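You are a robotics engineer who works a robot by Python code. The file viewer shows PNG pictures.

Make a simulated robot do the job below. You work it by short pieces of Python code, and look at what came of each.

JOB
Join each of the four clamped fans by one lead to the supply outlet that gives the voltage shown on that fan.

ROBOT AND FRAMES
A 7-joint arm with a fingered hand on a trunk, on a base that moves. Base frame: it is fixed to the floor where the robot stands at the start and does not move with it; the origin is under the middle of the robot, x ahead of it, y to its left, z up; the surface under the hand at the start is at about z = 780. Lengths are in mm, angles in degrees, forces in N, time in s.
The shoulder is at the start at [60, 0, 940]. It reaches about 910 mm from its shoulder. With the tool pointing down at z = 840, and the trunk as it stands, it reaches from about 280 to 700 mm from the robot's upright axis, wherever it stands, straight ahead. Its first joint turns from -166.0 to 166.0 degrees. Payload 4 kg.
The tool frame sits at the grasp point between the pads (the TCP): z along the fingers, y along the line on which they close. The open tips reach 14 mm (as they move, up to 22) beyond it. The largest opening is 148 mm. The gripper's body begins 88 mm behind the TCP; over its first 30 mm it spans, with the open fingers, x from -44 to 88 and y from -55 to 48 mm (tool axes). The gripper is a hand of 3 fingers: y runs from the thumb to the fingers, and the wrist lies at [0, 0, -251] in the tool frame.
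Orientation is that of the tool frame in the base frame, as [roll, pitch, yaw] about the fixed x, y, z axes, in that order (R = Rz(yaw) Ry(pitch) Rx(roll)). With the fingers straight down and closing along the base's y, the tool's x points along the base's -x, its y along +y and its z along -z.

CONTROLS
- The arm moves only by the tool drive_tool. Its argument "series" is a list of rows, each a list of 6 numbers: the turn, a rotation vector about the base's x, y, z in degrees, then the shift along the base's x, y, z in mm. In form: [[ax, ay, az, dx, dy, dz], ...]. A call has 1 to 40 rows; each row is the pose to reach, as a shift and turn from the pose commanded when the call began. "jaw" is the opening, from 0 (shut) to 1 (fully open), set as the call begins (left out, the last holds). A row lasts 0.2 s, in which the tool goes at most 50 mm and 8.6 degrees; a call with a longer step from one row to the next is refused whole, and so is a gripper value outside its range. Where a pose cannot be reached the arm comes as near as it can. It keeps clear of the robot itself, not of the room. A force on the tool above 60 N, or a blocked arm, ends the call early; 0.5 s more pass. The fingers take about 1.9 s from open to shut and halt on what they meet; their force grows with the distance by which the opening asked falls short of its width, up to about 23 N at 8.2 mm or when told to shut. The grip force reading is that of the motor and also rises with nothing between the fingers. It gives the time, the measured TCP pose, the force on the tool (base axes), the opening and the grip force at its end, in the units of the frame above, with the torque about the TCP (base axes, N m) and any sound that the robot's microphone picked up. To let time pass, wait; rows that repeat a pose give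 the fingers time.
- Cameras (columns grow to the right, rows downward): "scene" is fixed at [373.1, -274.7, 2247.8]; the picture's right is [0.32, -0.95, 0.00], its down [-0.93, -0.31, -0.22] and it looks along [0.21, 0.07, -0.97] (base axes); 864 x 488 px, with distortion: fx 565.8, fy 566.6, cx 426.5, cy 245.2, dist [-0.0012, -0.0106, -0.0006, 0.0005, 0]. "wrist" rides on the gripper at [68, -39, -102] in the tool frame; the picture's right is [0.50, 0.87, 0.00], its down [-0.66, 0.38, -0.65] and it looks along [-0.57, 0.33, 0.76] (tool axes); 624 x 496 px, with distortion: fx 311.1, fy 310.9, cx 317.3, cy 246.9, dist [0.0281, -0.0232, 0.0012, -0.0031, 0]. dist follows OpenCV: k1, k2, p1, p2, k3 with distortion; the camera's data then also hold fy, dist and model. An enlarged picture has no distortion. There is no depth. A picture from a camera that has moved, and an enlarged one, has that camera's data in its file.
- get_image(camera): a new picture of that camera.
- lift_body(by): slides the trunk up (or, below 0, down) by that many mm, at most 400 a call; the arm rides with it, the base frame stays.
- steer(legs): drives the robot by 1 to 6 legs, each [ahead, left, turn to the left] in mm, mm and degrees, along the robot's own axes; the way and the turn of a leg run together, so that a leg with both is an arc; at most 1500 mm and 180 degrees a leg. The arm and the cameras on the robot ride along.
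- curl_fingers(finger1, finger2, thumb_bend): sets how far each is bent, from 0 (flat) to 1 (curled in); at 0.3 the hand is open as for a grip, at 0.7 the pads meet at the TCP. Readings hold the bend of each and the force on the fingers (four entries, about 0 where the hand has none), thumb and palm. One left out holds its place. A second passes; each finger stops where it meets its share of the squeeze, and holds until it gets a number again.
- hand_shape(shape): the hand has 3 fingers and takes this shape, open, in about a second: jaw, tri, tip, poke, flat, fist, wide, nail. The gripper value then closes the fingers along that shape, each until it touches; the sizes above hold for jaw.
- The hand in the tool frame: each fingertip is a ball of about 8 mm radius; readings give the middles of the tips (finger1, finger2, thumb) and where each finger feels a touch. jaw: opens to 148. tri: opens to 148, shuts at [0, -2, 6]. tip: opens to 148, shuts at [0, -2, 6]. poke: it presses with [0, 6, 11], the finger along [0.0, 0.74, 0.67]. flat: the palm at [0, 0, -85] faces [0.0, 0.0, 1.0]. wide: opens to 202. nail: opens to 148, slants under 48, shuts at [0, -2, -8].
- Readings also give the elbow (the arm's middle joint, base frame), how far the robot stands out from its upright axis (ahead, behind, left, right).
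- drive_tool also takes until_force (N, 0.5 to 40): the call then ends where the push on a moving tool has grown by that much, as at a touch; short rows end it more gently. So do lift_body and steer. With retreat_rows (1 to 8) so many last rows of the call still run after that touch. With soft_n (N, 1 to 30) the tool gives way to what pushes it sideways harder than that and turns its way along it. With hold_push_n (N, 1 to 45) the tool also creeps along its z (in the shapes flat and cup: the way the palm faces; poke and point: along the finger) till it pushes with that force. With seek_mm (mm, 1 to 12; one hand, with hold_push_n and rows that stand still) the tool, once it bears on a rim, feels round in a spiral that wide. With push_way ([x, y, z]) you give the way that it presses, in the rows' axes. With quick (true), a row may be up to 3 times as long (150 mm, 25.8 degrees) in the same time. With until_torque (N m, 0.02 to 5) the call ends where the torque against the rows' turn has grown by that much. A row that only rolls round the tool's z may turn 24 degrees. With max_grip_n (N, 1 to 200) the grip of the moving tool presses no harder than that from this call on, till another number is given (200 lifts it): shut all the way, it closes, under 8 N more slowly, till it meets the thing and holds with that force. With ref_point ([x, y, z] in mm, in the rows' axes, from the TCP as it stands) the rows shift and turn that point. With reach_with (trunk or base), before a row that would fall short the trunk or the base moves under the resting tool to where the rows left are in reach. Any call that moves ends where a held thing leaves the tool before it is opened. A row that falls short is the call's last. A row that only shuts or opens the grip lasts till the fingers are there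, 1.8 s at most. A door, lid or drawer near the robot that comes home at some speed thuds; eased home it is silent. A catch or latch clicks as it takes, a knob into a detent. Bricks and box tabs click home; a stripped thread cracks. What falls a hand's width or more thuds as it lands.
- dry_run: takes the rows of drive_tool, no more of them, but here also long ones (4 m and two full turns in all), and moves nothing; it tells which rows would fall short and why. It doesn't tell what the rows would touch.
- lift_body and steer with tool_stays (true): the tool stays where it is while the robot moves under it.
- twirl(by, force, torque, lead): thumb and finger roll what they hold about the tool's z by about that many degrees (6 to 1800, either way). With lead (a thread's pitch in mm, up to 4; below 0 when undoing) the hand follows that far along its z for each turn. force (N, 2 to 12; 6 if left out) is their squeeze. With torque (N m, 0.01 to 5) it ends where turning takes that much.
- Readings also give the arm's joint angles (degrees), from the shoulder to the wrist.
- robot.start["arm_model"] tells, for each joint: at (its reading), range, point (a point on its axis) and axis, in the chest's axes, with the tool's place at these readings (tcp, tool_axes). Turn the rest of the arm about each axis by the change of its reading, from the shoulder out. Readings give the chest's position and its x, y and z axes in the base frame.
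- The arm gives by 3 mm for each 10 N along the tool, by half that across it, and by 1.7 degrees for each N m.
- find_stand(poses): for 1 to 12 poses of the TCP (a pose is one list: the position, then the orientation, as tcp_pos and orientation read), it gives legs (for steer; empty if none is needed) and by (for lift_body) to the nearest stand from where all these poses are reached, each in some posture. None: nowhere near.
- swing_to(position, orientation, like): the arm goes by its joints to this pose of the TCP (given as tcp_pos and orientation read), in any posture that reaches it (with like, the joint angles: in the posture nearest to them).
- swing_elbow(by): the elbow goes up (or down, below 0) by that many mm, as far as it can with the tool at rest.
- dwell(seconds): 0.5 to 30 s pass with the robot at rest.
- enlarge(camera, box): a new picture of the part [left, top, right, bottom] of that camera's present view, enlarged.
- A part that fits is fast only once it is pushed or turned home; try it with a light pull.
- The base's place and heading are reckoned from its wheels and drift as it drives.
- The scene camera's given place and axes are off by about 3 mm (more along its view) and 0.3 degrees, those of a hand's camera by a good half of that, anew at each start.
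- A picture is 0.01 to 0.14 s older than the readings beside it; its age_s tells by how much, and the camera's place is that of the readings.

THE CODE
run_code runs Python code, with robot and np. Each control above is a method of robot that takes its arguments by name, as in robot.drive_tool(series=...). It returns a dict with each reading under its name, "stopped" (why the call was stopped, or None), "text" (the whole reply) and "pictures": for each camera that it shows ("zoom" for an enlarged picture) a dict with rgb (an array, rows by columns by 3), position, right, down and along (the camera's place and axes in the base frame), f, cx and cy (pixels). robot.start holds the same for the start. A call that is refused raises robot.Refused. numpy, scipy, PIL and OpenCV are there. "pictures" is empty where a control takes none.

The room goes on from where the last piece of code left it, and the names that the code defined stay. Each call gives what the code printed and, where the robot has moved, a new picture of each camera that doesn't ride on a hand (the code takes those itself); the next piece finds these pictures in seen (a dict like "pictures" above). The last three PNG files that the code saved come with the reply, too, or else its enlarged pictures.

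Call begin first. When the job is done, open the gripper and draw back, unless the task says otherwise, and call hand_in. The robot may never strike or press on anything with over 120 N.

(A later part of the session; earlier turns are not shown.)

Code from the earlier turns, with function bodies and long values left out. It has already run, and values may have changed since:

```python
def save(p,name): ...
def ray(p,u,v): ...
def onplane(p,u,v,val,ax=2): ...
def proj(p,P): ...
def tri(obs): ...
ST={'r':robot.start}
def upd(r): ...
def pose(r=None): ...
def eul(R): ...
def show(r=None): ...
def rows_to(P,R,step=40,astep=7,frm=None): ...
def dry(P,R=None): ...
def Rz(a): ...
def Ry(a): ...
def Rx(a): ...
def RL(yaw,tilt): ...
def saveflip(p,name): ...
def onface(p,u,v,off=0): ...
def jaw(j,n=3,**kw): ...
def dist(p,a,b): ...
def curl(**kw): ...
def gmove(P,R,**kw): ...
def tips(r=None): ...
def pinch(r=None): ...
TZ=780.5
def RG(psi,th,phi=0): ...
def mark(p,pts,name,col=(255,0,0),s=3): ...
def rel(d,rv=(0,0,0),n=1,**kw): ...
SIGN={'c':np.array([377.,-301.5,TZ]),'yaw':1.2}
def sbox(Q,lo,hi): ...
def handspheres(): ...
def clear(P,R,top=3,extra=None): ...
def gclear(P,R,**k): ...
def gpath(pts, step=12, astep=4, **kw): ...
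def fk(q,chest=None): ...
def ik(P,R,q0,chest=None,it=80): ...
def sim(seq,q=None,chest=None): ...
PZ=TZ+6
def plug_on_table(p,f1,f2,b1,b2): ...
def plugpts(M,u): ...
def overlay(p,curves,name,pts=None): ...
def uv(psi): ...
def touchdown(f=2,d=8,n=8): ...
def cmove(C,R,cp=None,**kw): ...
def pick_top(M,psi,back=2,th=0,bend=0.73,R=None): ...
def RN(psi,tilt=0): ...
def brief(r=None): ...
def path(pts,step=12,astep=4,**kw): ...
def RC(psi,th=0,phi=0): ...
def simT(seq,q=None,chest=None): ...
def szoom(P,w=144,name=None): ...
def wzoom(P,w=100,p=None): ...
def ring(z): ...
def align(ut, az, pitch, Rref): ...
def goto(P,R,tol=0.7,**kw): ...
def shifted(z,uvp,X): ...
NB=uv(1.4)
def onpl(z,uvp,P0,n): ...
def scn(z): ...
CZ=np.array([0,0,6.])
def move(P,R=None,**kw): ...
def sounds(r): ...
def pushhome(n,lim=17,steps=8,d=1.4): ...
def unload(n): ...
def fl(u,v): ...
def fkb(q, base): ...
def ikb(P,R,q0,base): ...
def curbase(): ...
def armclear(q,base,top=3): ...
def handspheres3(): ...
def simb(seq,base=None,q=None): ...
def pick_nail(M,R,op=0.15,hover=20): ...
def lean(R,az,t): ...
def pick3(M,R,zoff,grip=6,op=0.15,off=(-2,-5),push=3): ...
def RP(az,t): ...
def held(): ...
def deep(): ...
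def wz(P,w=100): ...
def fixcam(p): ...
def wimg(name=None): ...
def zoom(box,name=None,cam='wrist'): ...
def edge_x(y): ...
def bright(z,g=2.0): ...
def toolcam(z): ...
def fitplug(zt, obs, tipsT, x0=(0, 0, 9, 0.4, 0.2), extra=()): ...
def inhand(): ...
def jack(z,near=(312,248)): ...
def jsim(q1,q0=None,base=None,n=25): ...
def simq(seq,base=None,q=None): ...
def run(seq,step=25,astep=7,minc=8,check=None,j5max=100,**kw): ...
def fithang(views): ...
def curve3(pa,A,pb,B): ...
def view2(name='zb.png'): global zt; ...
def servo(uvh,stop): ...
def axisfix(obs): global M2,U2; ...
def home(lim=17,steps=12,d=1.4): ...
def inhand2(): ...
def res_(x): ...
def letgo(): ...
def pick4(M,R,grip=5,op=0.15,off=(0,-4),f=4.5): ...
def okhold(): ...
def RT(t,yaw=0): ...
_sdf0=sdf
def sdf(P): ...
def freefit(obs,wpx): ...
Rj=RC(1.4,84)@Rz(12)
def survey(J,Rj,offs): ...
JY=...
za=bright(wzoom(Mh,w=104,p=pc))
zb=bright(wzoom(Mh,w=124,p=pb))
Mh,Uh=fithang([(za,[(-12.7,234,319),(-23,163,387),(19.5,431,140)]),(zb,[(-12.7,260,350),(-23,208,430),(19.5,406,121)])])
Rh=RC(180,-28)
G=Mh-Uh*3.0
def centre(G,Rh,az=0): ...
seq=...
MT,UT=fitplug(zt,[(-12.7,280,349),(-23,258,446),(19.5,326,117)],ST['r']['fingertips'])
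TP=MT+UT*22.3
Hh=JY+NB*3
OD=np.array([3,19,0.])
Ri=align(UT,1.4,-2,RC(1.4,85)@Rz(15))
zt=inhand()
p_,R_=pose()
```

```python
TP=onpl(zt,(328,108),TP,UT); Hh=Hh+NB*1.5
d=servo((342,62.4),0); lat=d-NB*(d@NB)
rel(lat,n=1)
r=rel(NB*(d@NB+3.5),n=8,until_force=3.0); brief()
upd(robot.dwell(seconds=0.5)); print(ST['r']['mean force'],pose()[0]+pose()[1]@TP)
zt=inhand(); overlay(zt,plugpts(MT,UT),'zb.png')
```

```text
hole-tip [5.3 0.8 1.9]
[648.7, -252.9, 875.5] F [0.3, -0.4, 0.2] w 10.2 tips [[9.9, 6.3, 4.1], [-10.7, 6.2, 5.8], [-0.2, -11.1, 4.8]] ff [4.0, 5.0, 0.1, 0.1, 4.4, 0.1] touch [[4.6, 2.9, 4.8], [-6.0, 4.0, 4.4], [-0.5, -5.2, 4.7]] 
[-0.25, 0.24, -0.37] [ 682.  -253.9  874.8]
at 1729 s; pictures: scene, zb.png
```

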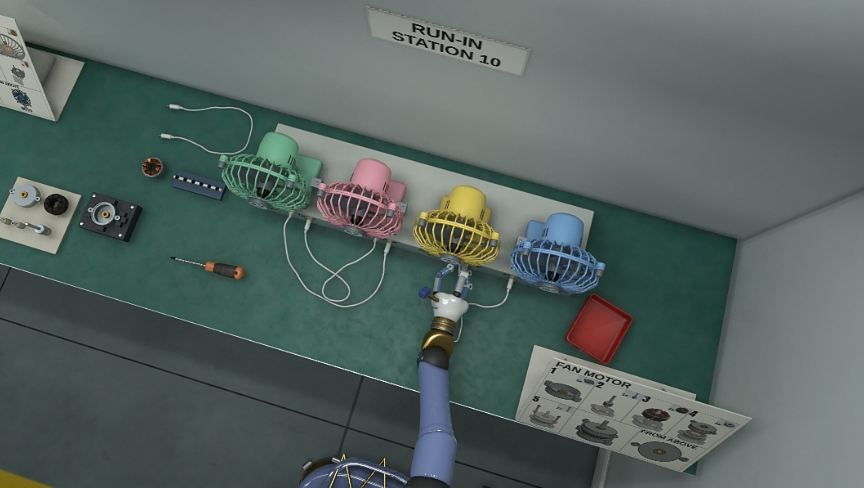

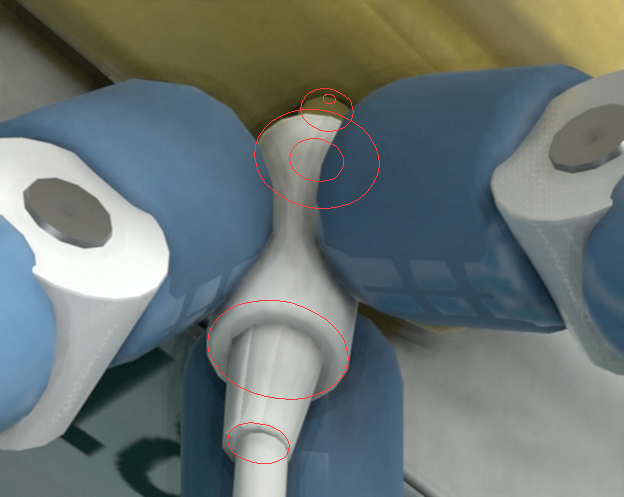

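```python
rel(-NB*2.0+[0,-0.5,-2.5],n=3); upd(robot.dwell(seconds=0.7)); brief(); print(pose()[0]+pose()[1]@TP)
zt=inhand(); overlay(zt,plugpts(MT,UT),'zb.png'); print(jack(zt,(320,60)))
```

```text
[646.7, -253.8, 872.5] F [0.6, 0.3, -0.2] w 10.2 tips [[9.9, 6.3, 4.1], [-10.7, 6.2, 5.8], [-0.2, -11.1, 4.8]] ff [4.1, 5.5, 0.0, 0.0, 4.6, 0.1] touch [[4.8, 2.9, 5.4], [-6.1, 4.4, 5.2], [-1.5, -5.3, 4.9]] 
[ 680.1 -254.7  871.8]
((228.77096557617188, 462.7178955078125), (11.335628509521484, 21.755205154418945), 158.72738647460938)
at 1731 s; pictures: scene, zb.png
```

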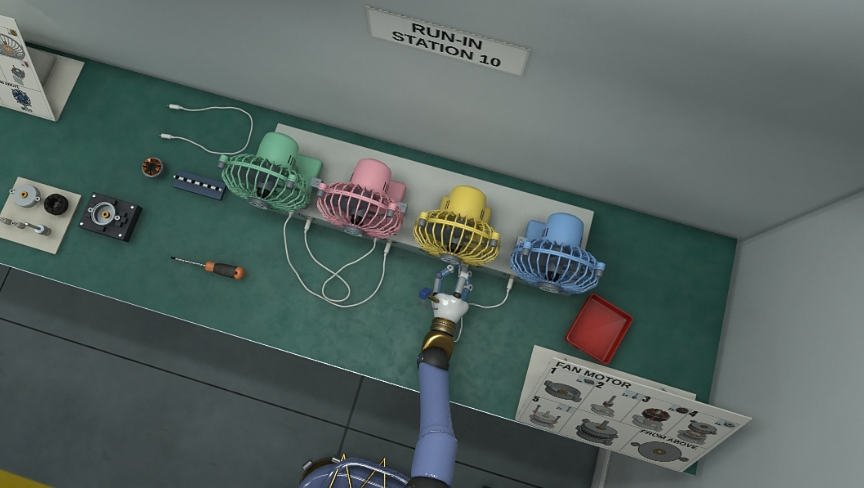

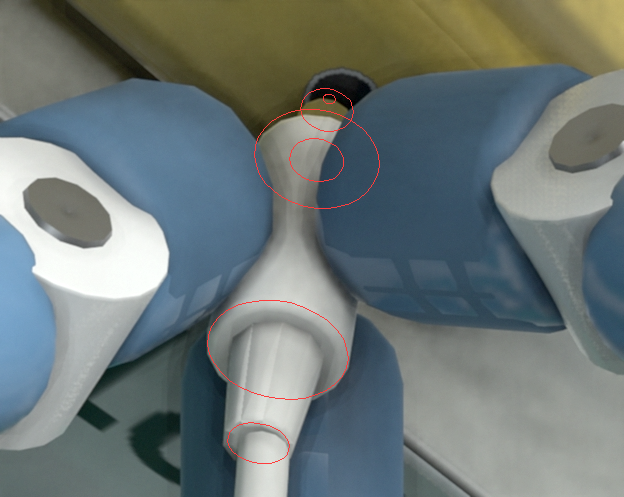

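```python
Hh=np.array([683.3,-254.4,872.])
d=servo((341,101),0); lat=d-NB*(d@NB)
rel(lat,n=2); upd(robot.dwell(seconds=0.5)); print(pose()[0]+pose()[1]@TP)
zt=inhand(); overlay(zt,plugpts(MT,UT),'za.png')
r=rel(NB*(d@NB+3.0),n=7,until_force=3.0); brief()
upd(robot.dwell(seconds=0.5)); print(ST['r']['mean force'],pose()[0]+pose()[1]@TP)
zt=inhand(); overlay(zt,plugpts(MT,UT),'zb.png')
```

```text
hole-tip [ 3.3 -1.6 -0.3]
[ 681.3 -256.2  871.8]
[650.8, -255.1, 872.2] F [-0.4, 0.2, 0.4] w 10.3 tips [[9.9, 6.3, 4.1], [-9.5, 7.2, 5.9], [-0.2, -11.1, 4.8]] ff [5.3, 5.5, 0.0, 0.1, 5.4, 0.0] touch [[4.5, 3.7, 6.7], [-6.0, 3.7, 5.2], [-0.1, -5.5, 4.9]] STOP:stopped in row 7: the force on the tool changed by as much as was asked; the commanded pose now lies on the row's line, as far along as the tool got
[-0.54, 0.65, 0.36] [ 684.1 -256.   871.5]
at 1735 s; pictures: scene, za.png, zb.png
```

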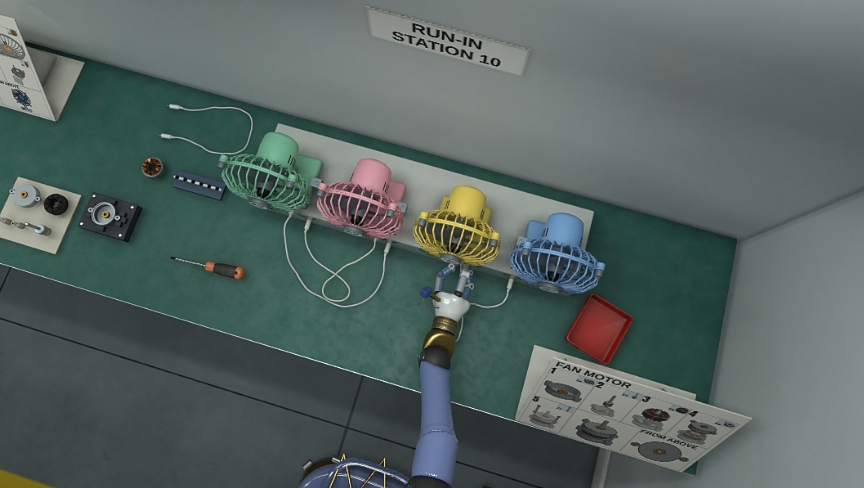

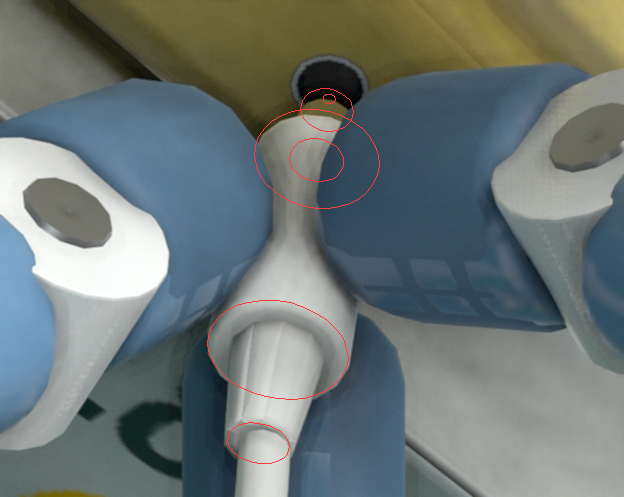

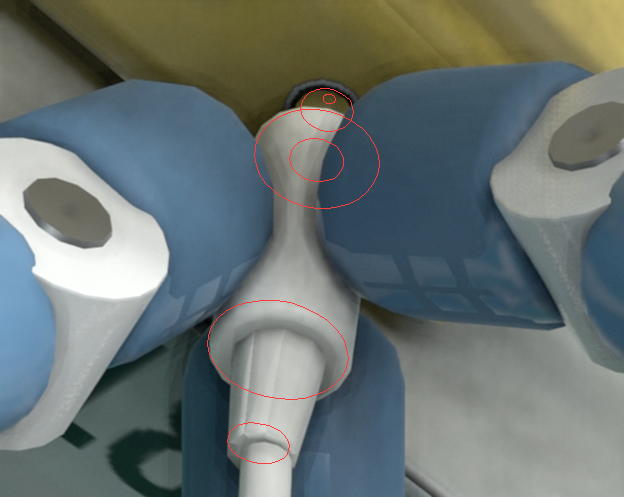

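```python
r=rel(NB*2.5+[0,0.4,0.5],n=3,until_force=4); upd(robot.dwell(seconds=0.5)); brief(); print(ST['r']['mean force'])
zt=inhand(); save(zt,'za.png')
if ST['r']['mean force'][0]>-1.2:
    r=rel(NB*1.5,n=2,until_force=4); upd(robot.dwell(seconds=0.5)); print(ST['r']['mean force'])
    zt=inhand(); save(zt,'zb.png')
```

```text
[652.2, -254.7, 872.8] F [-4.2, 0.2, 0.2] w 9.9 tips [[9.7, 6.3, 4.7], [-10.2, 6.3, 4.6], [-0.2, -11.1, 4.8]] ff [5.0, 6.2, 0.0, 0.0, 6.0, 0.1] touch [[5.2, 4.5, 5.8], [-6.7, 3.3, 5.3], [-1.3, -5.3, 4.9]] 
[-4.29, 0.66, 0.28]
at 1736 s; pictures: scene, za.png
```

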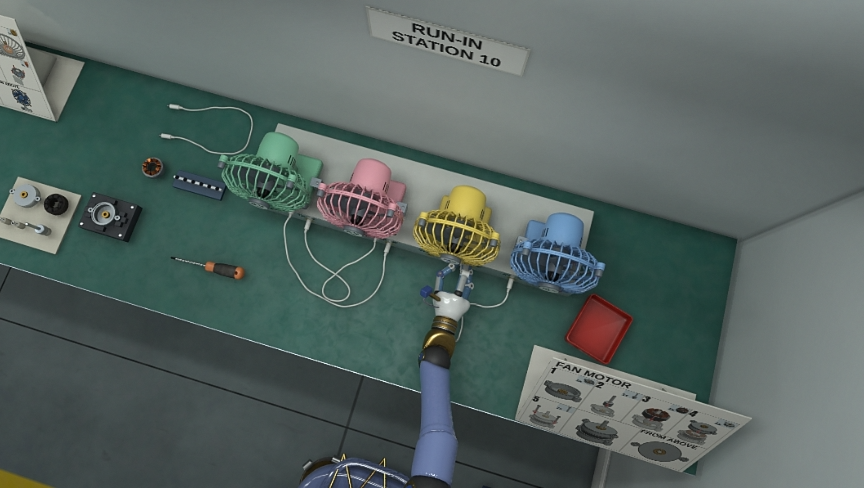

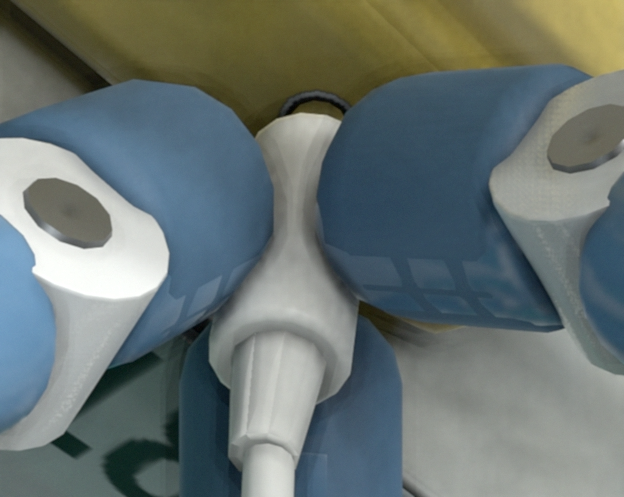

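```python
p_,R_=pose(); c=p_+R_@CZ; print(c)
jaw(0.11,3,max_grip_n=200); brief()
R3=RC(1.4,84)@Rz(10); C=np.array([c[0]-3.5,-255.3,871.8])
def setchuck(C,R3):
    for i in range(3):
        cmove(C,R3,cp=CZ,step=2,astep=3,until_force=4); upd(robot.dwell(seconds=0.5))
        c=pose()[0]+pose()[1]@CZ; print(c-C)
        if np.abs(c-C).max()<0.9: break
setchuck(C,R3)
zt=inhand(); save(zt,'za.png')
jaw(0,3,max_grip_n=6); upd(robot.dwell(seconds=0.5)); brief(); print(ST['r']['mean force'])
zt=inhand(); save(zt,'zb.png')
```

```text
[ 658.1 -254.4  871.8]
[652.4, -254.6, 872.4] F [-0.5, 0.6, -1.1] w 14.1 tips [[12.8, 7.1, 5.5], [-12.9, 7.7, 6.0], [-0.4, -13.4, 6.5]] ff [0.0, 0.1, 0.0, 0.0, 0.1, 0.0] touch None 
[ 2.9 -0.7  1.1]
[-0.9 -0.8 -1.2]
[-0.3  1.6 -0. ]
[648.3, -253.8, 872.4] F [0.0, 0.0, 0.5] w 7.6 tips [[6.3, 3.0, 5.2], [-11.2, 8.5, 5.6], [-0.3, -11.8, 5.3]] ff [1.9, 4.9, 0.1, 0.0, 4.6, 0.0] touch [[0.9, 0.8, 7.3], [-9.3, 2.7, 5.6], [-2.8, -7.0, 6.6]] 
[0.34, 0.08, 0.09]
at 1743 s; pictures: scene, za.png, zb.png
```

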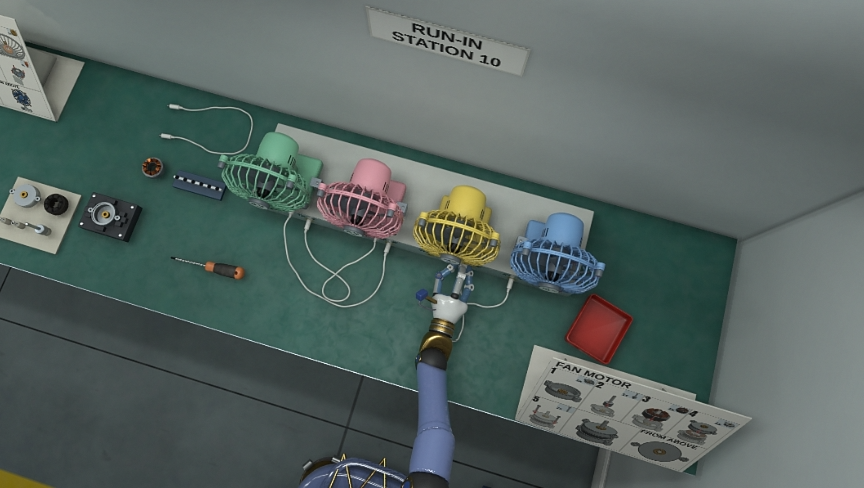

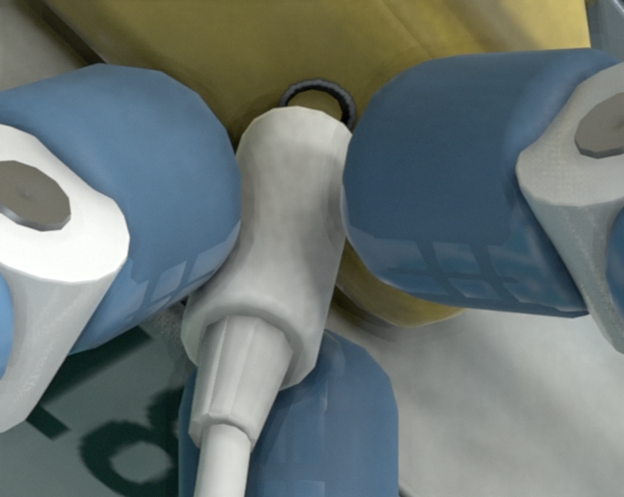

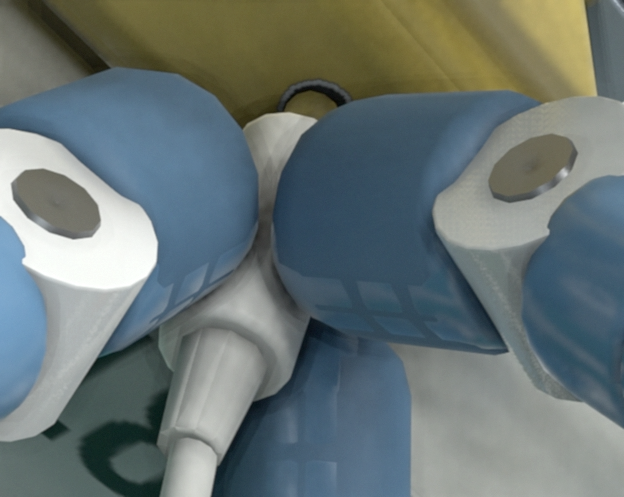

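```python
r=rel(np.array([1.0,-1.3,3.5]),n=3,until_force=4); r=rel(NB*2.5,n=3,until_force=3); upd(robot.dwell(seconds=0.5)); brief(); print(ST['r']['mean force'])
zt=inhand(); save(zt,'za.png')
```

```text
[650.1, -255.1, 876.1] F [-4.0, 0.4, -0.4] w 9.5 tips [[5.9, 2.9, 4.2], [-12.5, 6.5, 5.6], [-0.2, -12.0, 5.3]] ff [1.9, 7.7, 0.0, 0.1, 7.4, 0.1] touch [[-0.2, 0.0, 6.3], [-8.7, 2.0, 5.7], [-2.1, -8.3, 5.4]] 
[-2.93, 0.06, -1.09]
at 1746 s; pictures: scene, za.png
```

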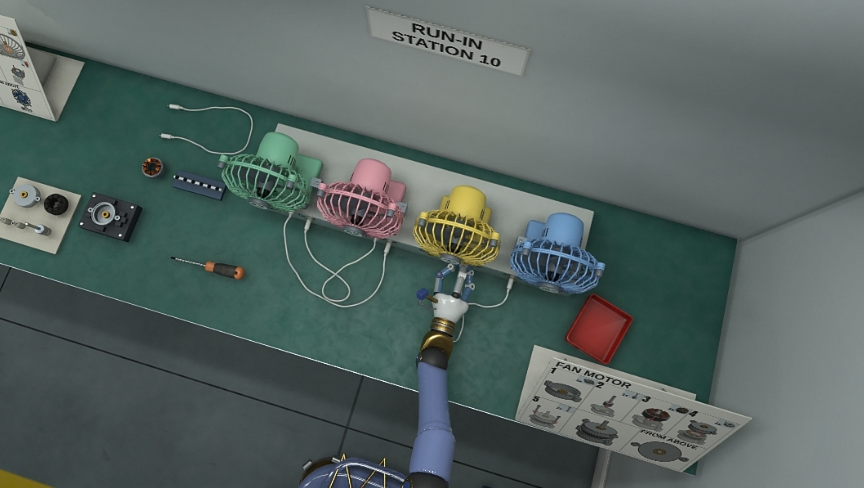

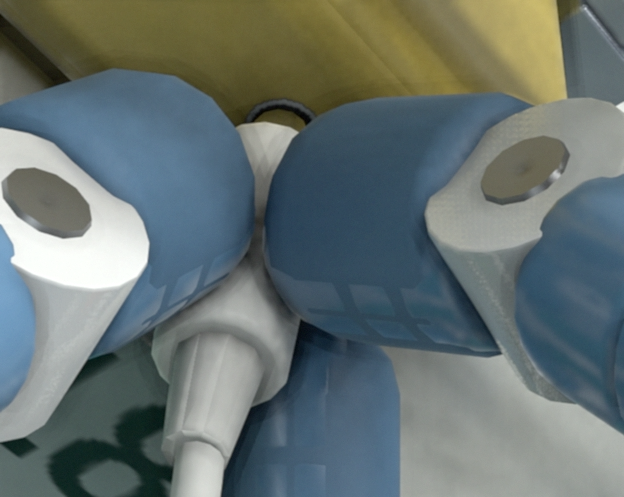

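```python
jaw(0.13,3,max_grip_n=200); brief()
C=np.array([654.3,-255.0,869.0]); setchuck(C,R3)
zt=inhand(); save(zt,'za.png')
```

```text
[652.6, -255.9, 875.9] F [0.5, -0.1, 0.3] w 19.4 tips [[15.2, 7.9, 6.6], [-15.0, 9.2, 6.2], [-0.3, -18.9, 5.6]] ff [0.1, 0.1, 0.1, 0.0, 0.0, 0.0] touch None 
[-1.4  1.  -0.4]
[1.1 0.4 1.4]
[-0.8 -1.6 -2. ]
at 1751 s; pictures: scene, za.png
```

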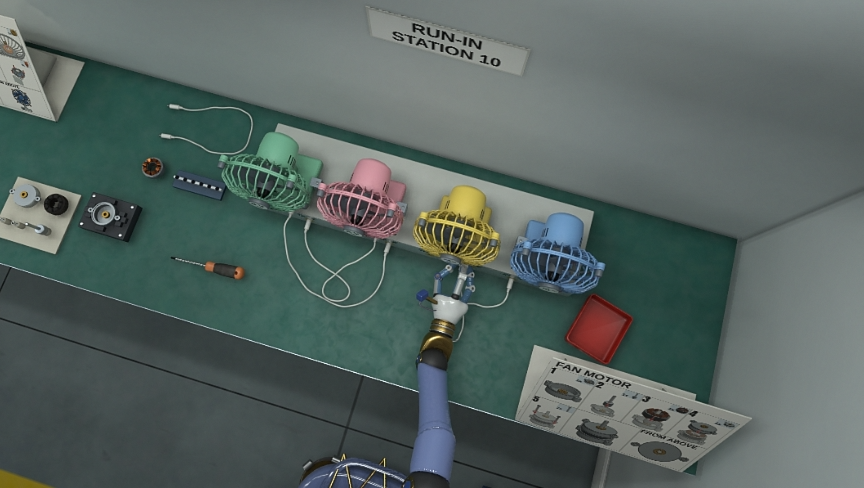

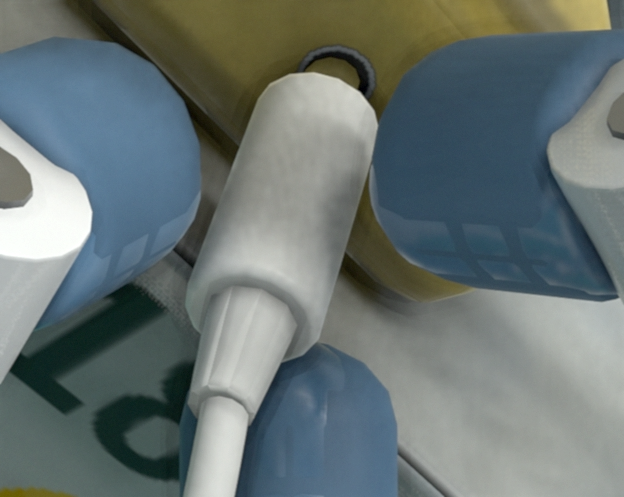

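```python
p_,R_=pose(); rel(R_@np.array([-0.7,-1.2,0])+NB*1.0,n=2); upd(robot.dwell(seconds=0.5))
zt=inhand(); save(zt,'za.png')
jaw(0,3,max_grip_n=6); upd(robot.dwell(seconds=0.5)); brief(); print(ST['r']['mean force'])
zt=inhand(); save(zt,'zb.png')
```

```text
[648.4, -256.5, 867.9] F [0.6, 0.3, 0.4] w 9.7 tips [[11.1, 5.9, 6.2], [-10.3, 6.9, 5.4], [0.4, -12.0, 6.2]] ff [4.0, 3.1, 0.0, 0.0, 4.2, 0.0] touch [[6.3, 2.8, 6.5], [-5.3, 2.9, 3.2], [0.2, -6.5, 4.6]] 
[0.76, 0.37, 0.27]
at 1754 s; pictures: scene, za.png, zb.png
```

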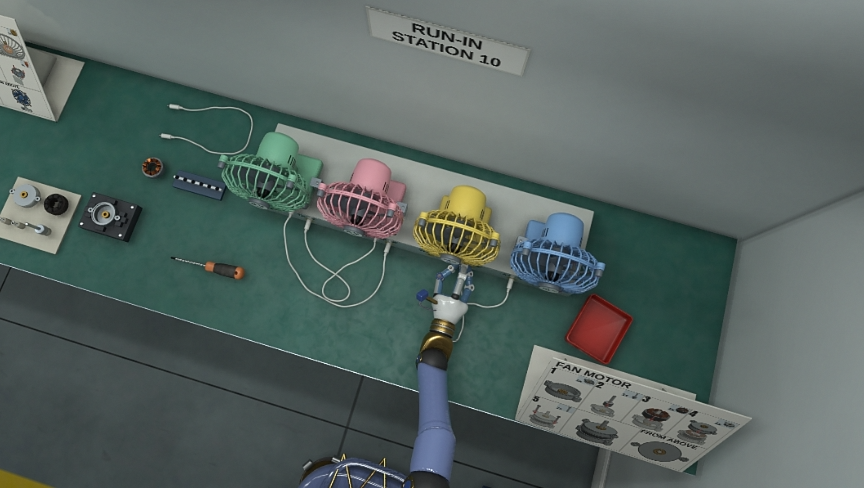

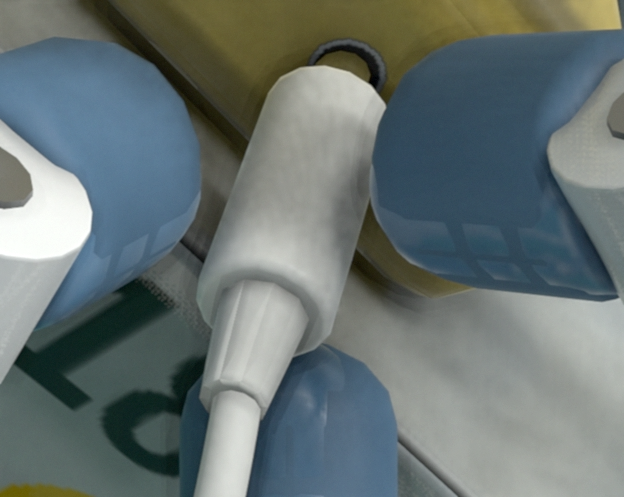

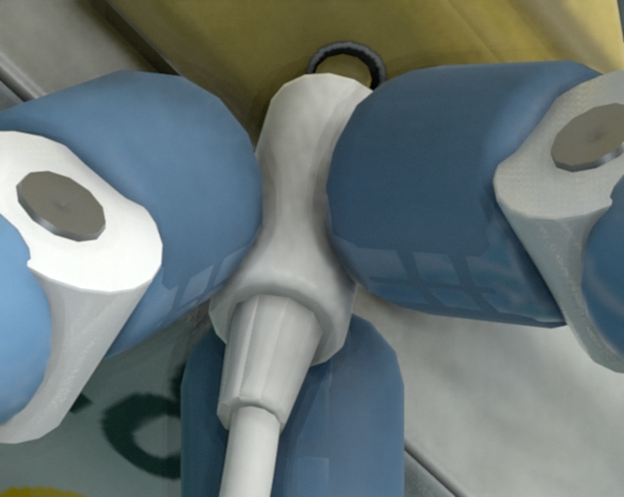

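```python
d=axisfix([(-12.7,280,316),(-23,253,415),(12.7,327,123)]); print(d)
rel(np.array([0.8,0.8,3.6]),n=3,until_force=4); upd(robot.dwell(seconds=0.5)); brief(); print(ST['r']['mean force'])
zt=inhand(); save(zt,'zb.png')
```

```text
M [ 2.5  1.2 14.3] u [0.26, 0.07, 0.96] tilt 15.6 az 14.8 cost 2.6 tip [ 8.3  2.7 35.7]
axis az 3.0 pitch down -9.6 tip [ 684.8 -255.3  872.9] hole [ 683.3 -254.4  872. ]
[-0.   0.6  3.7]
[648.7, -254.9, 870.1] F [-3.1, -0.2, -1.1] w 9.1 tips [[10.0, 5.5, 4.8], [-9.4, 6.7, 5.7], [-0.6, -10.7, 5.2]] ff [4.5, 5.1, 0.0, 0.0, 6.1, 0.1] touch [[5.9, 3.6, 5.6], [-4.7, 3.2, 4.8], [0.1, -6.5, 5.5]] 
[-2.36, -0.16, -1.16]
at 1756 s; pictures: scene, za.png, zb.png
```

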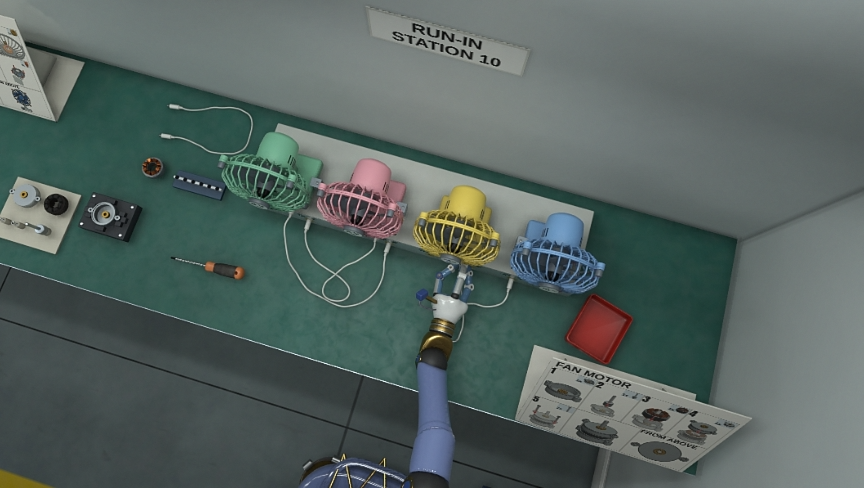

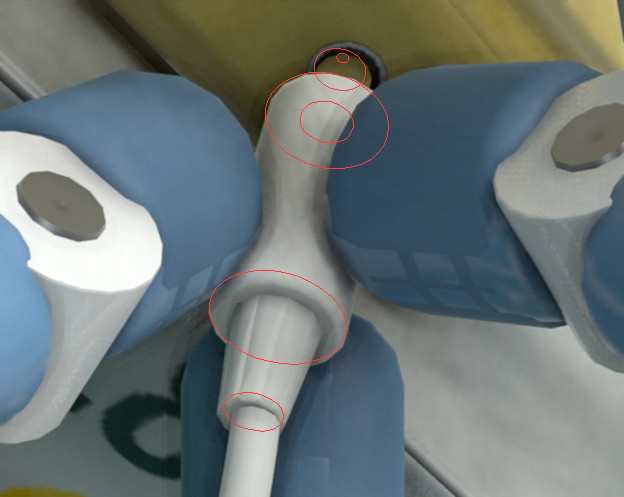

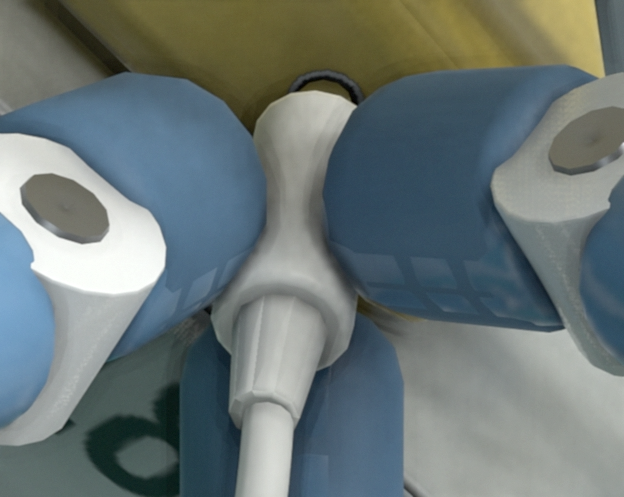

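```python
d=axisfix([(-12.7,284,319),(-23,265,411),(12.7,311,141)]); print(d)
rel(d*0.9,n=2,until_force=4)
jaw(0,2,max_grip_n=10); jaw(0,4,max_grip_n=15); brief()
sn=home(lim=16,steps=12); print(sn); brief()
zt=inhand(); save(zt,'zb.png')
```

```text
M [ 1.4  1.2 14. ] u [0.15, 0.05, 0.99] tilt 9.2 az 18.8 cost 1.4 tip [ 4.8  2.3 36.1]
axis az 1.7 pitch down -3.1 tip [ 685.1 -254.5  871.6] hole [ 683.3 -254.4  872. ]
[-0.   0.1  1.2]
[648.0, -255.4, 873.7] F [-1.2, -0.3, -0.7] w 8.7 tips [[9.8, 6.2, 4.8], [-9.4, 6.7, 5.7], [-0.6, -10.7, 5.2]] ff [8.9, 8.7, 0.0, 0.0, 10.0, 0.0] touch [[5.1, 2.3, 5.8], [-4.2, 3.2, 4.8], [0.0, -5.4, 5.1]] 
[650.4, -254.5, 872.9] [-3.94, -0.39, -0.6] [13.8, 13.3, 0.0, 0.0, 14.5, 0.0] [] None
[649.5, -254.1, 871.8] [-4.54, -0.28, 0.17] [14.2, 13.3, 0.0, 0.1, 14.8, 0.0] [] None
[650.0, -253.8, 871.8] [-5.28, -0.23, 0.07] [14.3, 13.8, 0.0, 0.1, 15.3, 0.0] [] None
[651.9, -254.7, 872.5] [-8.29, -0.81, 0.05] [14.7, 14.3, 0.0, 0.0, 15.7, 0.0] [] None
[652.5, -254.1, 872.8] [-10.71, 0.15, -0.45] [14.9, 14.5, 0.1, 0.1, 16.4, 0.0] [] None
[653.9, -254.2, 872.1] [-9.1, -0.42, -0.72] [14.8, 14.8, 0.0, 0.0, 16.0, 0.0] [] None
[656.9, -253.8, 873.2] [-8.42, -1.04, -0.03] [14.9, 14.6, 0.1, 0.0, 15.6, 0.0] ['heard: snap'] None
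[656.9, -255.0, 872.2] [-10.14, -0.71, -0.47] [15.4, 14.4, 0.1, 0.0, 16.1, 0.1] [] None
[657.3, -255.3, 872.5] [-13.42, -0.72, -0.59] [15.6, 15.2, 0.0, 0.0, 16.9, 0.0] [] None
True
[657.3, -255.3, 872.5] F [-14.6, -1.6, -0.6] w 9.5 tips [[8.9, 4.7, 5.6], [-10.7, 5.3, 4.9], [-0.5, -10.2, 5.1]] ff [15.6, 15.2, 0.0, 0.0, 16.9, 0.0] touch [[5.2, 2.8, 5.0], [-5.5, 2.7, 3.9], [-0.2, -5.3, 5.0]]
at 1767 s; pictures: scene, za.png, zb.png
```

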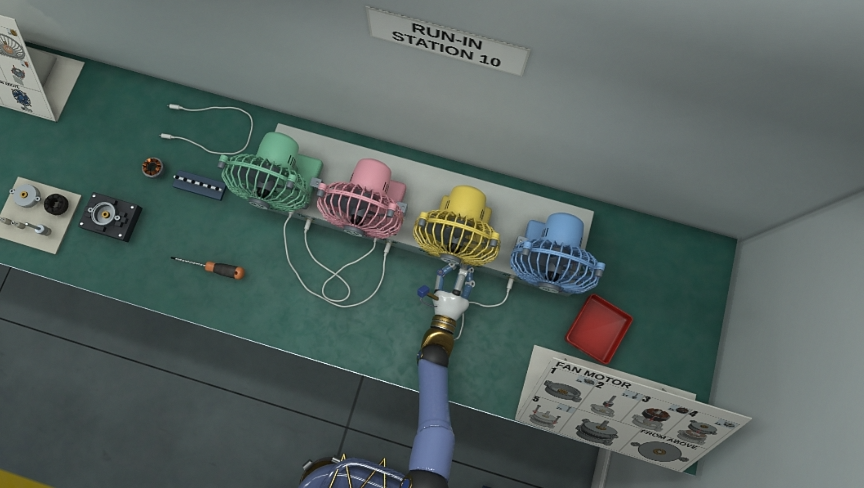

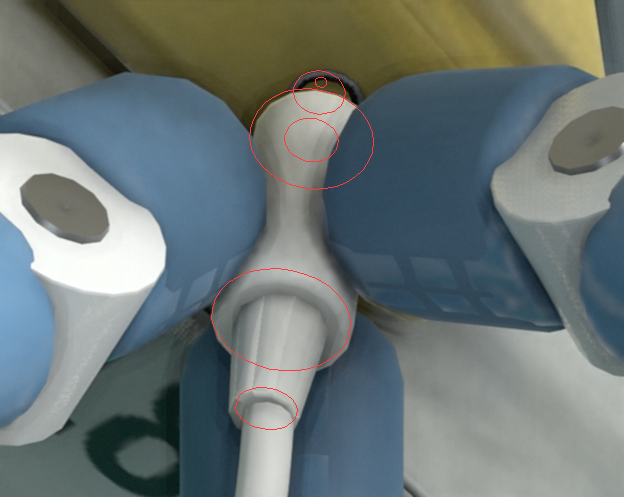

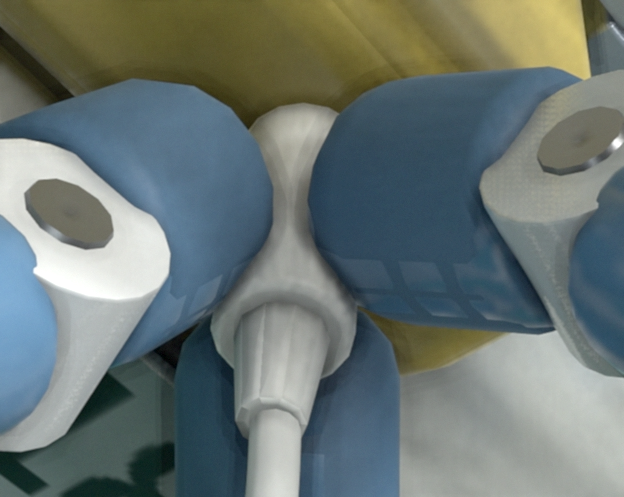

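```python
letgo(); jaw(0.2,1); wimg('w.png')
sc=scn(robot.get_image(camera='scene')['pictures']['scene'])
print('plate corner',onplane(sc,534.3,345.5,784),'foot',onplane(sc,516,418,784),'top',onplane(sc,556,355,1042),onplane(sc,752,418,1042))
print('24V plug relief (scene)',onplane(sc,508.5,290,811))
SIGN['c']=np.array([336.,-731,TZ]); OD=np.array([3,19,0.])
def sdf(P):
    P=np.atleast_2d(P)-OD; out=_sdf0(P); out['rack']=sbox(P,[-1500,-1200,0],[62,-595,2000]); return out
Jb=JY+np.array([5.5,-225.3,0])+NB*3
for yaw in (-6,-10,-14,-18):
    for roll in (-10,10):
        R=RC(yaw,84)@Rz(roll); T=Jb-NB*20-R@CZ; q,e=ikb(T,R,ST['r']['joint angles'],curbase()); print(yaw,roll,clear(T,R),armclear(q,curbase(),2),q,round(e,1))
```

```text
unloaded [-1.44, -0.97, -0.13]
[656.5, -254.3, 872.0] F [-2.0, -0.5, 0.0] w 16.2 tips [[12.6, 6.5, 5.3], [-11.9, 8.4, 3.8], [-0.1, -15.6, 6.2]] ff [0.1, 1.1, 0.0, 0.0, 0.1, 0.0] touch [None, [-17.9, 5.8, 10.2], None] 
[615.4, -257.1, 871.8] F [-0.5, 0.0, 0.0] w 29.5 tips [[19.3, 11.2, 5.9], [-20.1, 11.5, 5.4], [-0.7, -22.4, 5.6]] ff [0.1, 0.0, 0.0, 0.1, 0.1, 0.0] touch None 
[574.2, -257.0, 879.7] F [-0.5, 0.1, -0.3] w 29.5 tips [[19.3, 11.2, 5.9], [-20.1, 11.5, 5.4], [-0.7, -22.4, 5.6]] ff [0.0, 0.0, 0.0, 0.0, 0.0, 0.0] touch None 
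plate corner [ 528.7 -516.8  784. ] foot [ 343.9 -522.5  784. ] top [ 496.9 -523.2 1042. ] [ 500.7 -938.2 1042. ]
24V plug relief (scene) [ 639.6 -411.4  811. ]
-6 -10 [(5, 'sign', 'wrist'), (8, 'cage', 'f30'), (12, 'supply', 'f270')] [(8, 'sign', 'fore'), (81, 'table', 'fore')] [ 34.5  71.7  22.7  60.3 -34.1 -31.4  55.4] 0.0
-6 10 [(5, 'sign', 'wrist'), (12, 'cage', 'f30'), (15, 'supply', 'f270')] [(8, 'sign', 'fore'), (81, 'table', 'fore')] [ 38.2  73.5  30.6  60.3 -35.3 -29.1  68.9] 0.0
-10 -10 [(7, 'cage', 'f30'), (11, 'supply', 'f270'), (17, 'fanbase', 'f30')] [(26, 'sign', 'fore'), (81, 'table', 'fore')] [ 32.   70.5  20.2  62.1 -22.5 -32.7  48.3] 0.0
-10 10 [(12, 'cage', 'f30'), (14, 'supply', 'f270'), (17, 'fanbase', 'f270')] [(26, 'sign', 'fore'), (81, 'table', 'fore')] [ 35.6  72.   27.8  62.1 -23.1 -31.2  61.5] 0.0
-14 -10 [(6, 'cage', 'f30'), (9, 'supply', 'f270'), (17, 'fanbase', 'f270')] [(43, 'sign', 'fore'), (81, 'table', 'fore')] [ 29.3  69.6  18.   63.2 -11.8 -34.1  42.1] 0.0
-14 10 [(11, 'cage', 'f30'), (12, 'supply', 'f270'), (15, 'fanbase', 'f270')] [(43, 'sign', 'fore'), (81, 'table', 'fore')] [ 33.1  71.   25.6  63.2 -12.3 -33.3  55.2] 0.0
-18 -10 [(5, 'cage', 'f30'), (8, 'supply', 'f270'), (15, 'fanbase', 'f270')] [(61, 'sign', 'fore'), (81, 'table', 'fore')] [ 26.7  69.2  16.   63.6  -1.9 -35.5  36.4] 0.0
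-18 10 [(10, 'cage', 'f30'), (11, 'supply', 'f270'), (13, 'fanbase', 'f270')] [(61, 'sign', 'fore'), (81, 'table', 'fore')] [ 30.5  70.5  23.8  63.6  -2.5 -35.4  49.4] 0.0
at 1777 s; pictures: scene, w.png
```

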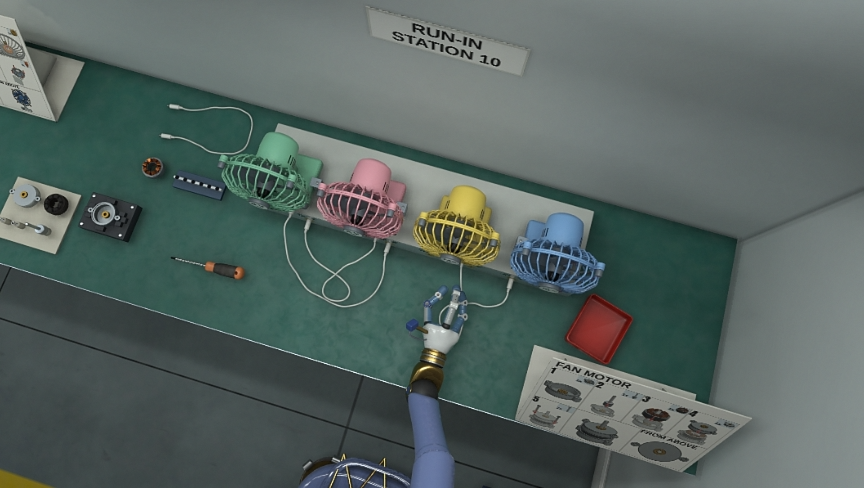

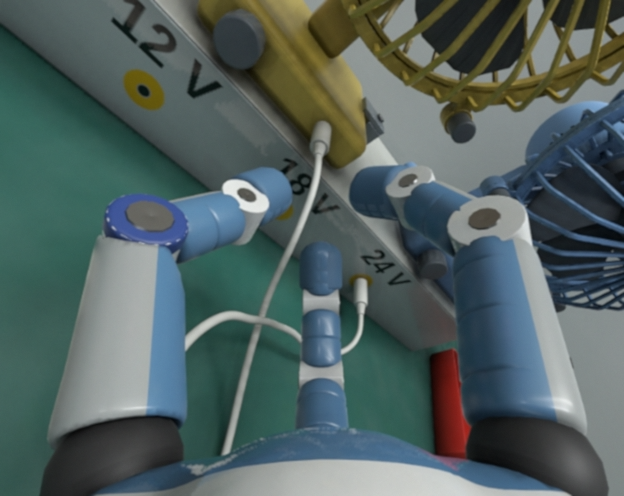

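```python
seq=[((520,-250,895),RC(0,75)),((470,-240,910),RC(-2,55)),((340,-235,950),RC(-2,10)),((300,-215,950),RN(-120))]
ok=run(seq,step=28,astep=8)
z0=szoom(np.array([500,-280,785.]),w=200,name='sz0.png')
if ok:
    r=upd(robot.lift_body(by=160)); print(curbase())
    r=upd(robot.steer(legs=[[100,760,0],[185,50,0]])); print(curbase()); show()
    r=upd(robot.hand_shape(shape='nail')); jaw(0.15,1,max_grip_n=200)
z=szoom(np.array([700,640,785.]),w=260,name='sz.png')
```

```text
[519.7, -250.3, 895.1] [27.3, 43.2, 28.0, 114.3, -1.0, -48.3, 41.2] [0.0, 0.0, 0.0, 0.1, 0.0, 0.0] 
[472.2, -238.8, 911.3] [19.6, 26.5, 20.9, 116.3, 20.9, -17.6, 33.0] [0.0, 0.0, 0.0, 0.0, 0.0, 0.1] 
[338.6, -235.5, 950.1] [-25.9, 18.7, -34.9, 100.9, 14.5, 53.9, 48.2] [0.0, 0.0, 0.1, 0.0, 0.1, 0.0] 
[301.2, -215.3, 948.7] [-23.1, 18.9, -28.1, 98.5, 9.3, 65.2, 21.9] [0.0, 0.1, 0.1, 0.1, 0.1, 0.0] 
(-199.6, -215.6, 0.1, 1154.3)
(94.6, 570.0, -1.5, 1154.6)
t 1791.4 pos [594.0, 555.9, 1108.2] ori [180.0, 0.5, 58.6] F [-0.7, 0.6, 0.4] T [-0.04, -0.03, 0.01] w 29.0 gf 0.1 ff [0.1, 0.0, 0.0, 0.0, 0.0, 0.0] stop None
at 1795 s; pictures: scene, sz0.png, sz.png
```

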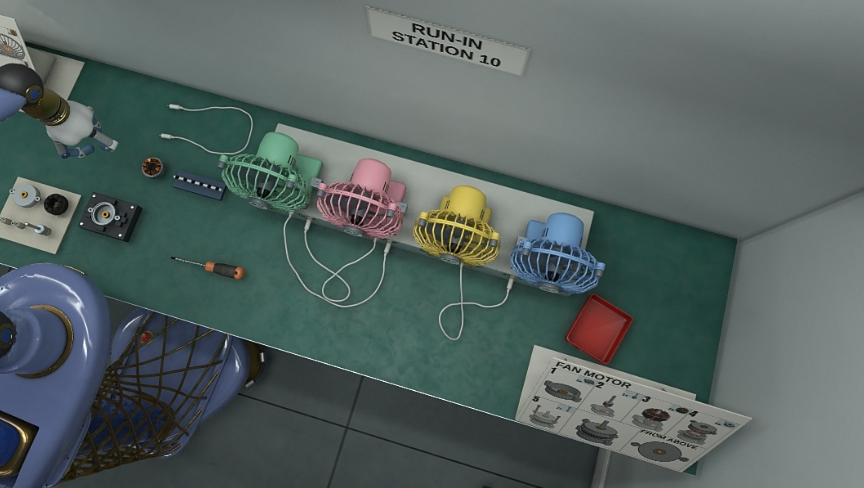

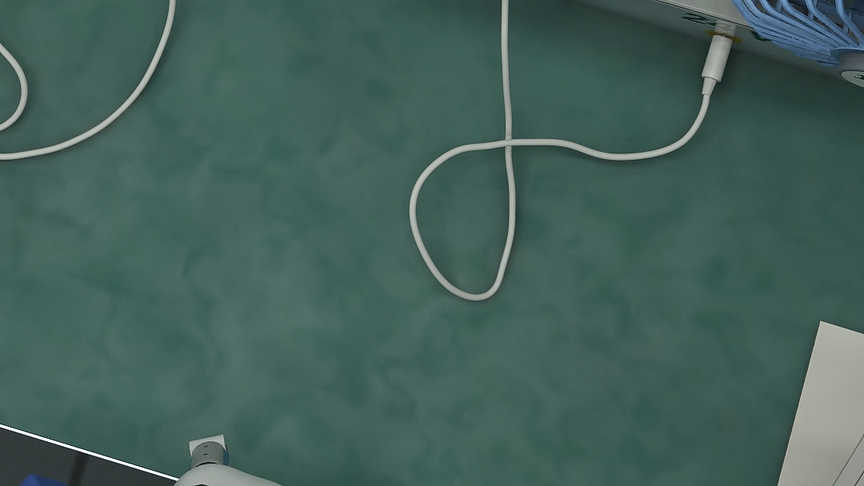

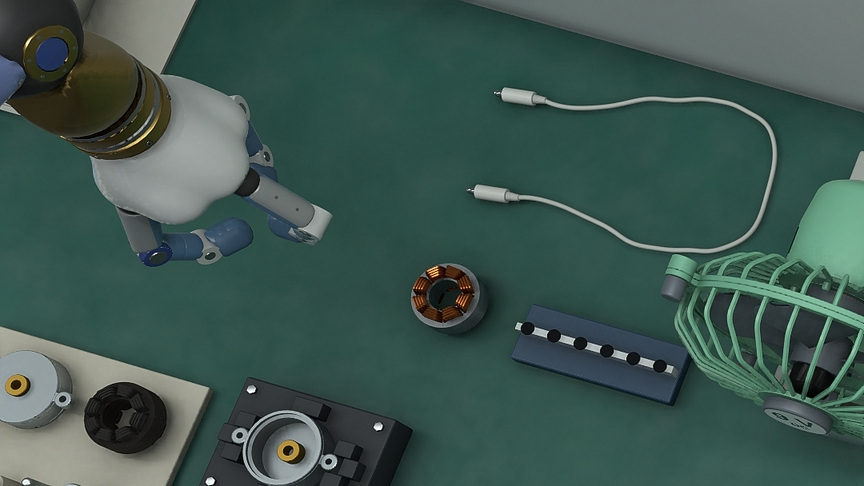

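```python
M0=onplane(scn(z),491,193,PZ); print(M0); M0=M0+[-10,12,0]
ok=run([((700,610,950),RN(-90)),(M0+[0,0,60],RN(-77))],step=25,astep=8)
upd(robot.dwell(seconds=0.5)); z=wzoom(M0,w=190); save(z,'z.png')
```

```text
[756.8 609.2 786.5]
[702.1, 612.0, 951.5] [-14.8, 46.8, -13.7, 79.9, 12.1, 54.8, -3.3] [0.1, 0.0, 0.1, 0.0, 0.0, 0.0] 
[744.7, 620.2, 844.9] [-11.3, 64.5, -8.8, 64.5, 10.3, 51.9, -13.5] [0.1, 0.1, 0.0, 0.0, 0.1, 0.0]
at 1800 s; pictures: scene, z.png
```

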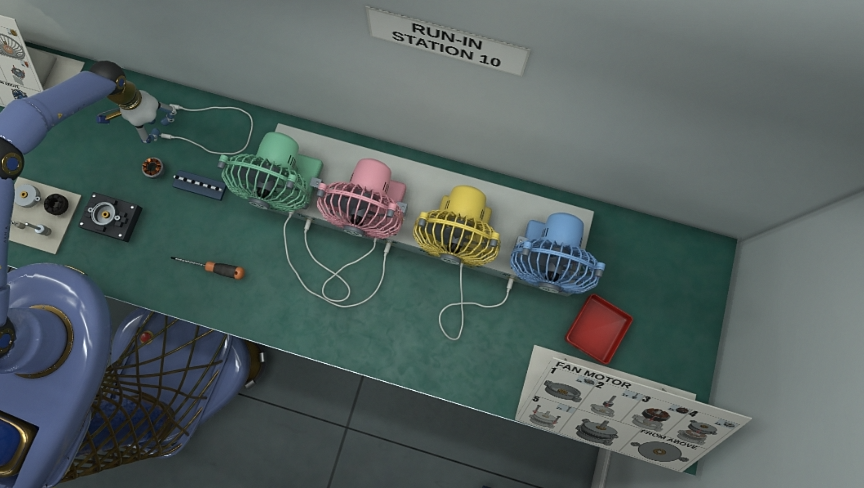

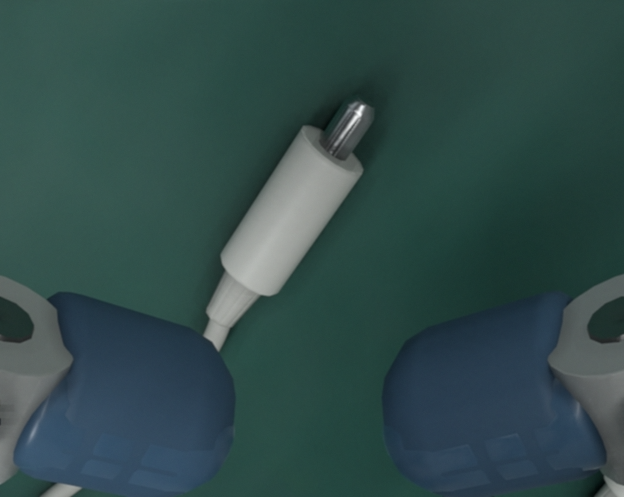

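```python
M,psi=plug_on_table(z,(221,258),(277,293),(303,126),(363,170))
print(M,psi)
show()
```

```text
mid [740.2 623.2 786.5] psi -79.3 len 26.2
[740.2 623.2 786.5] -79.26277661811385
t 1800.1 pos [744.9, 620.0, 845.1] ori [-180.0, -0.1, 102.9] F [-0.1, 0.6, -0.3] T [0.01, 0.02, 0.0] w 21.2 gf 0.1 ff [0.0, 0.1, 0.0, 0.0, 0.1, 0.0] stop None
at 1800 s; pictures: none, as the robot has not moved
```

```python
s=robot.get_image(camera='scene')['pictures']['scene']; w=robot.get_image(camera='wrist')['pictures']['wrist']
from PIL import Image
Image.fromarray(s['rgb']).resize((1728,976),Image.LANCZOS).save('s.png'); Image.fromarray(w['rgb']).resize((1248,992),Image.LANCZOS).save('w.png')
```

```text
at 1800 s; pictures: s.png, w.png
```

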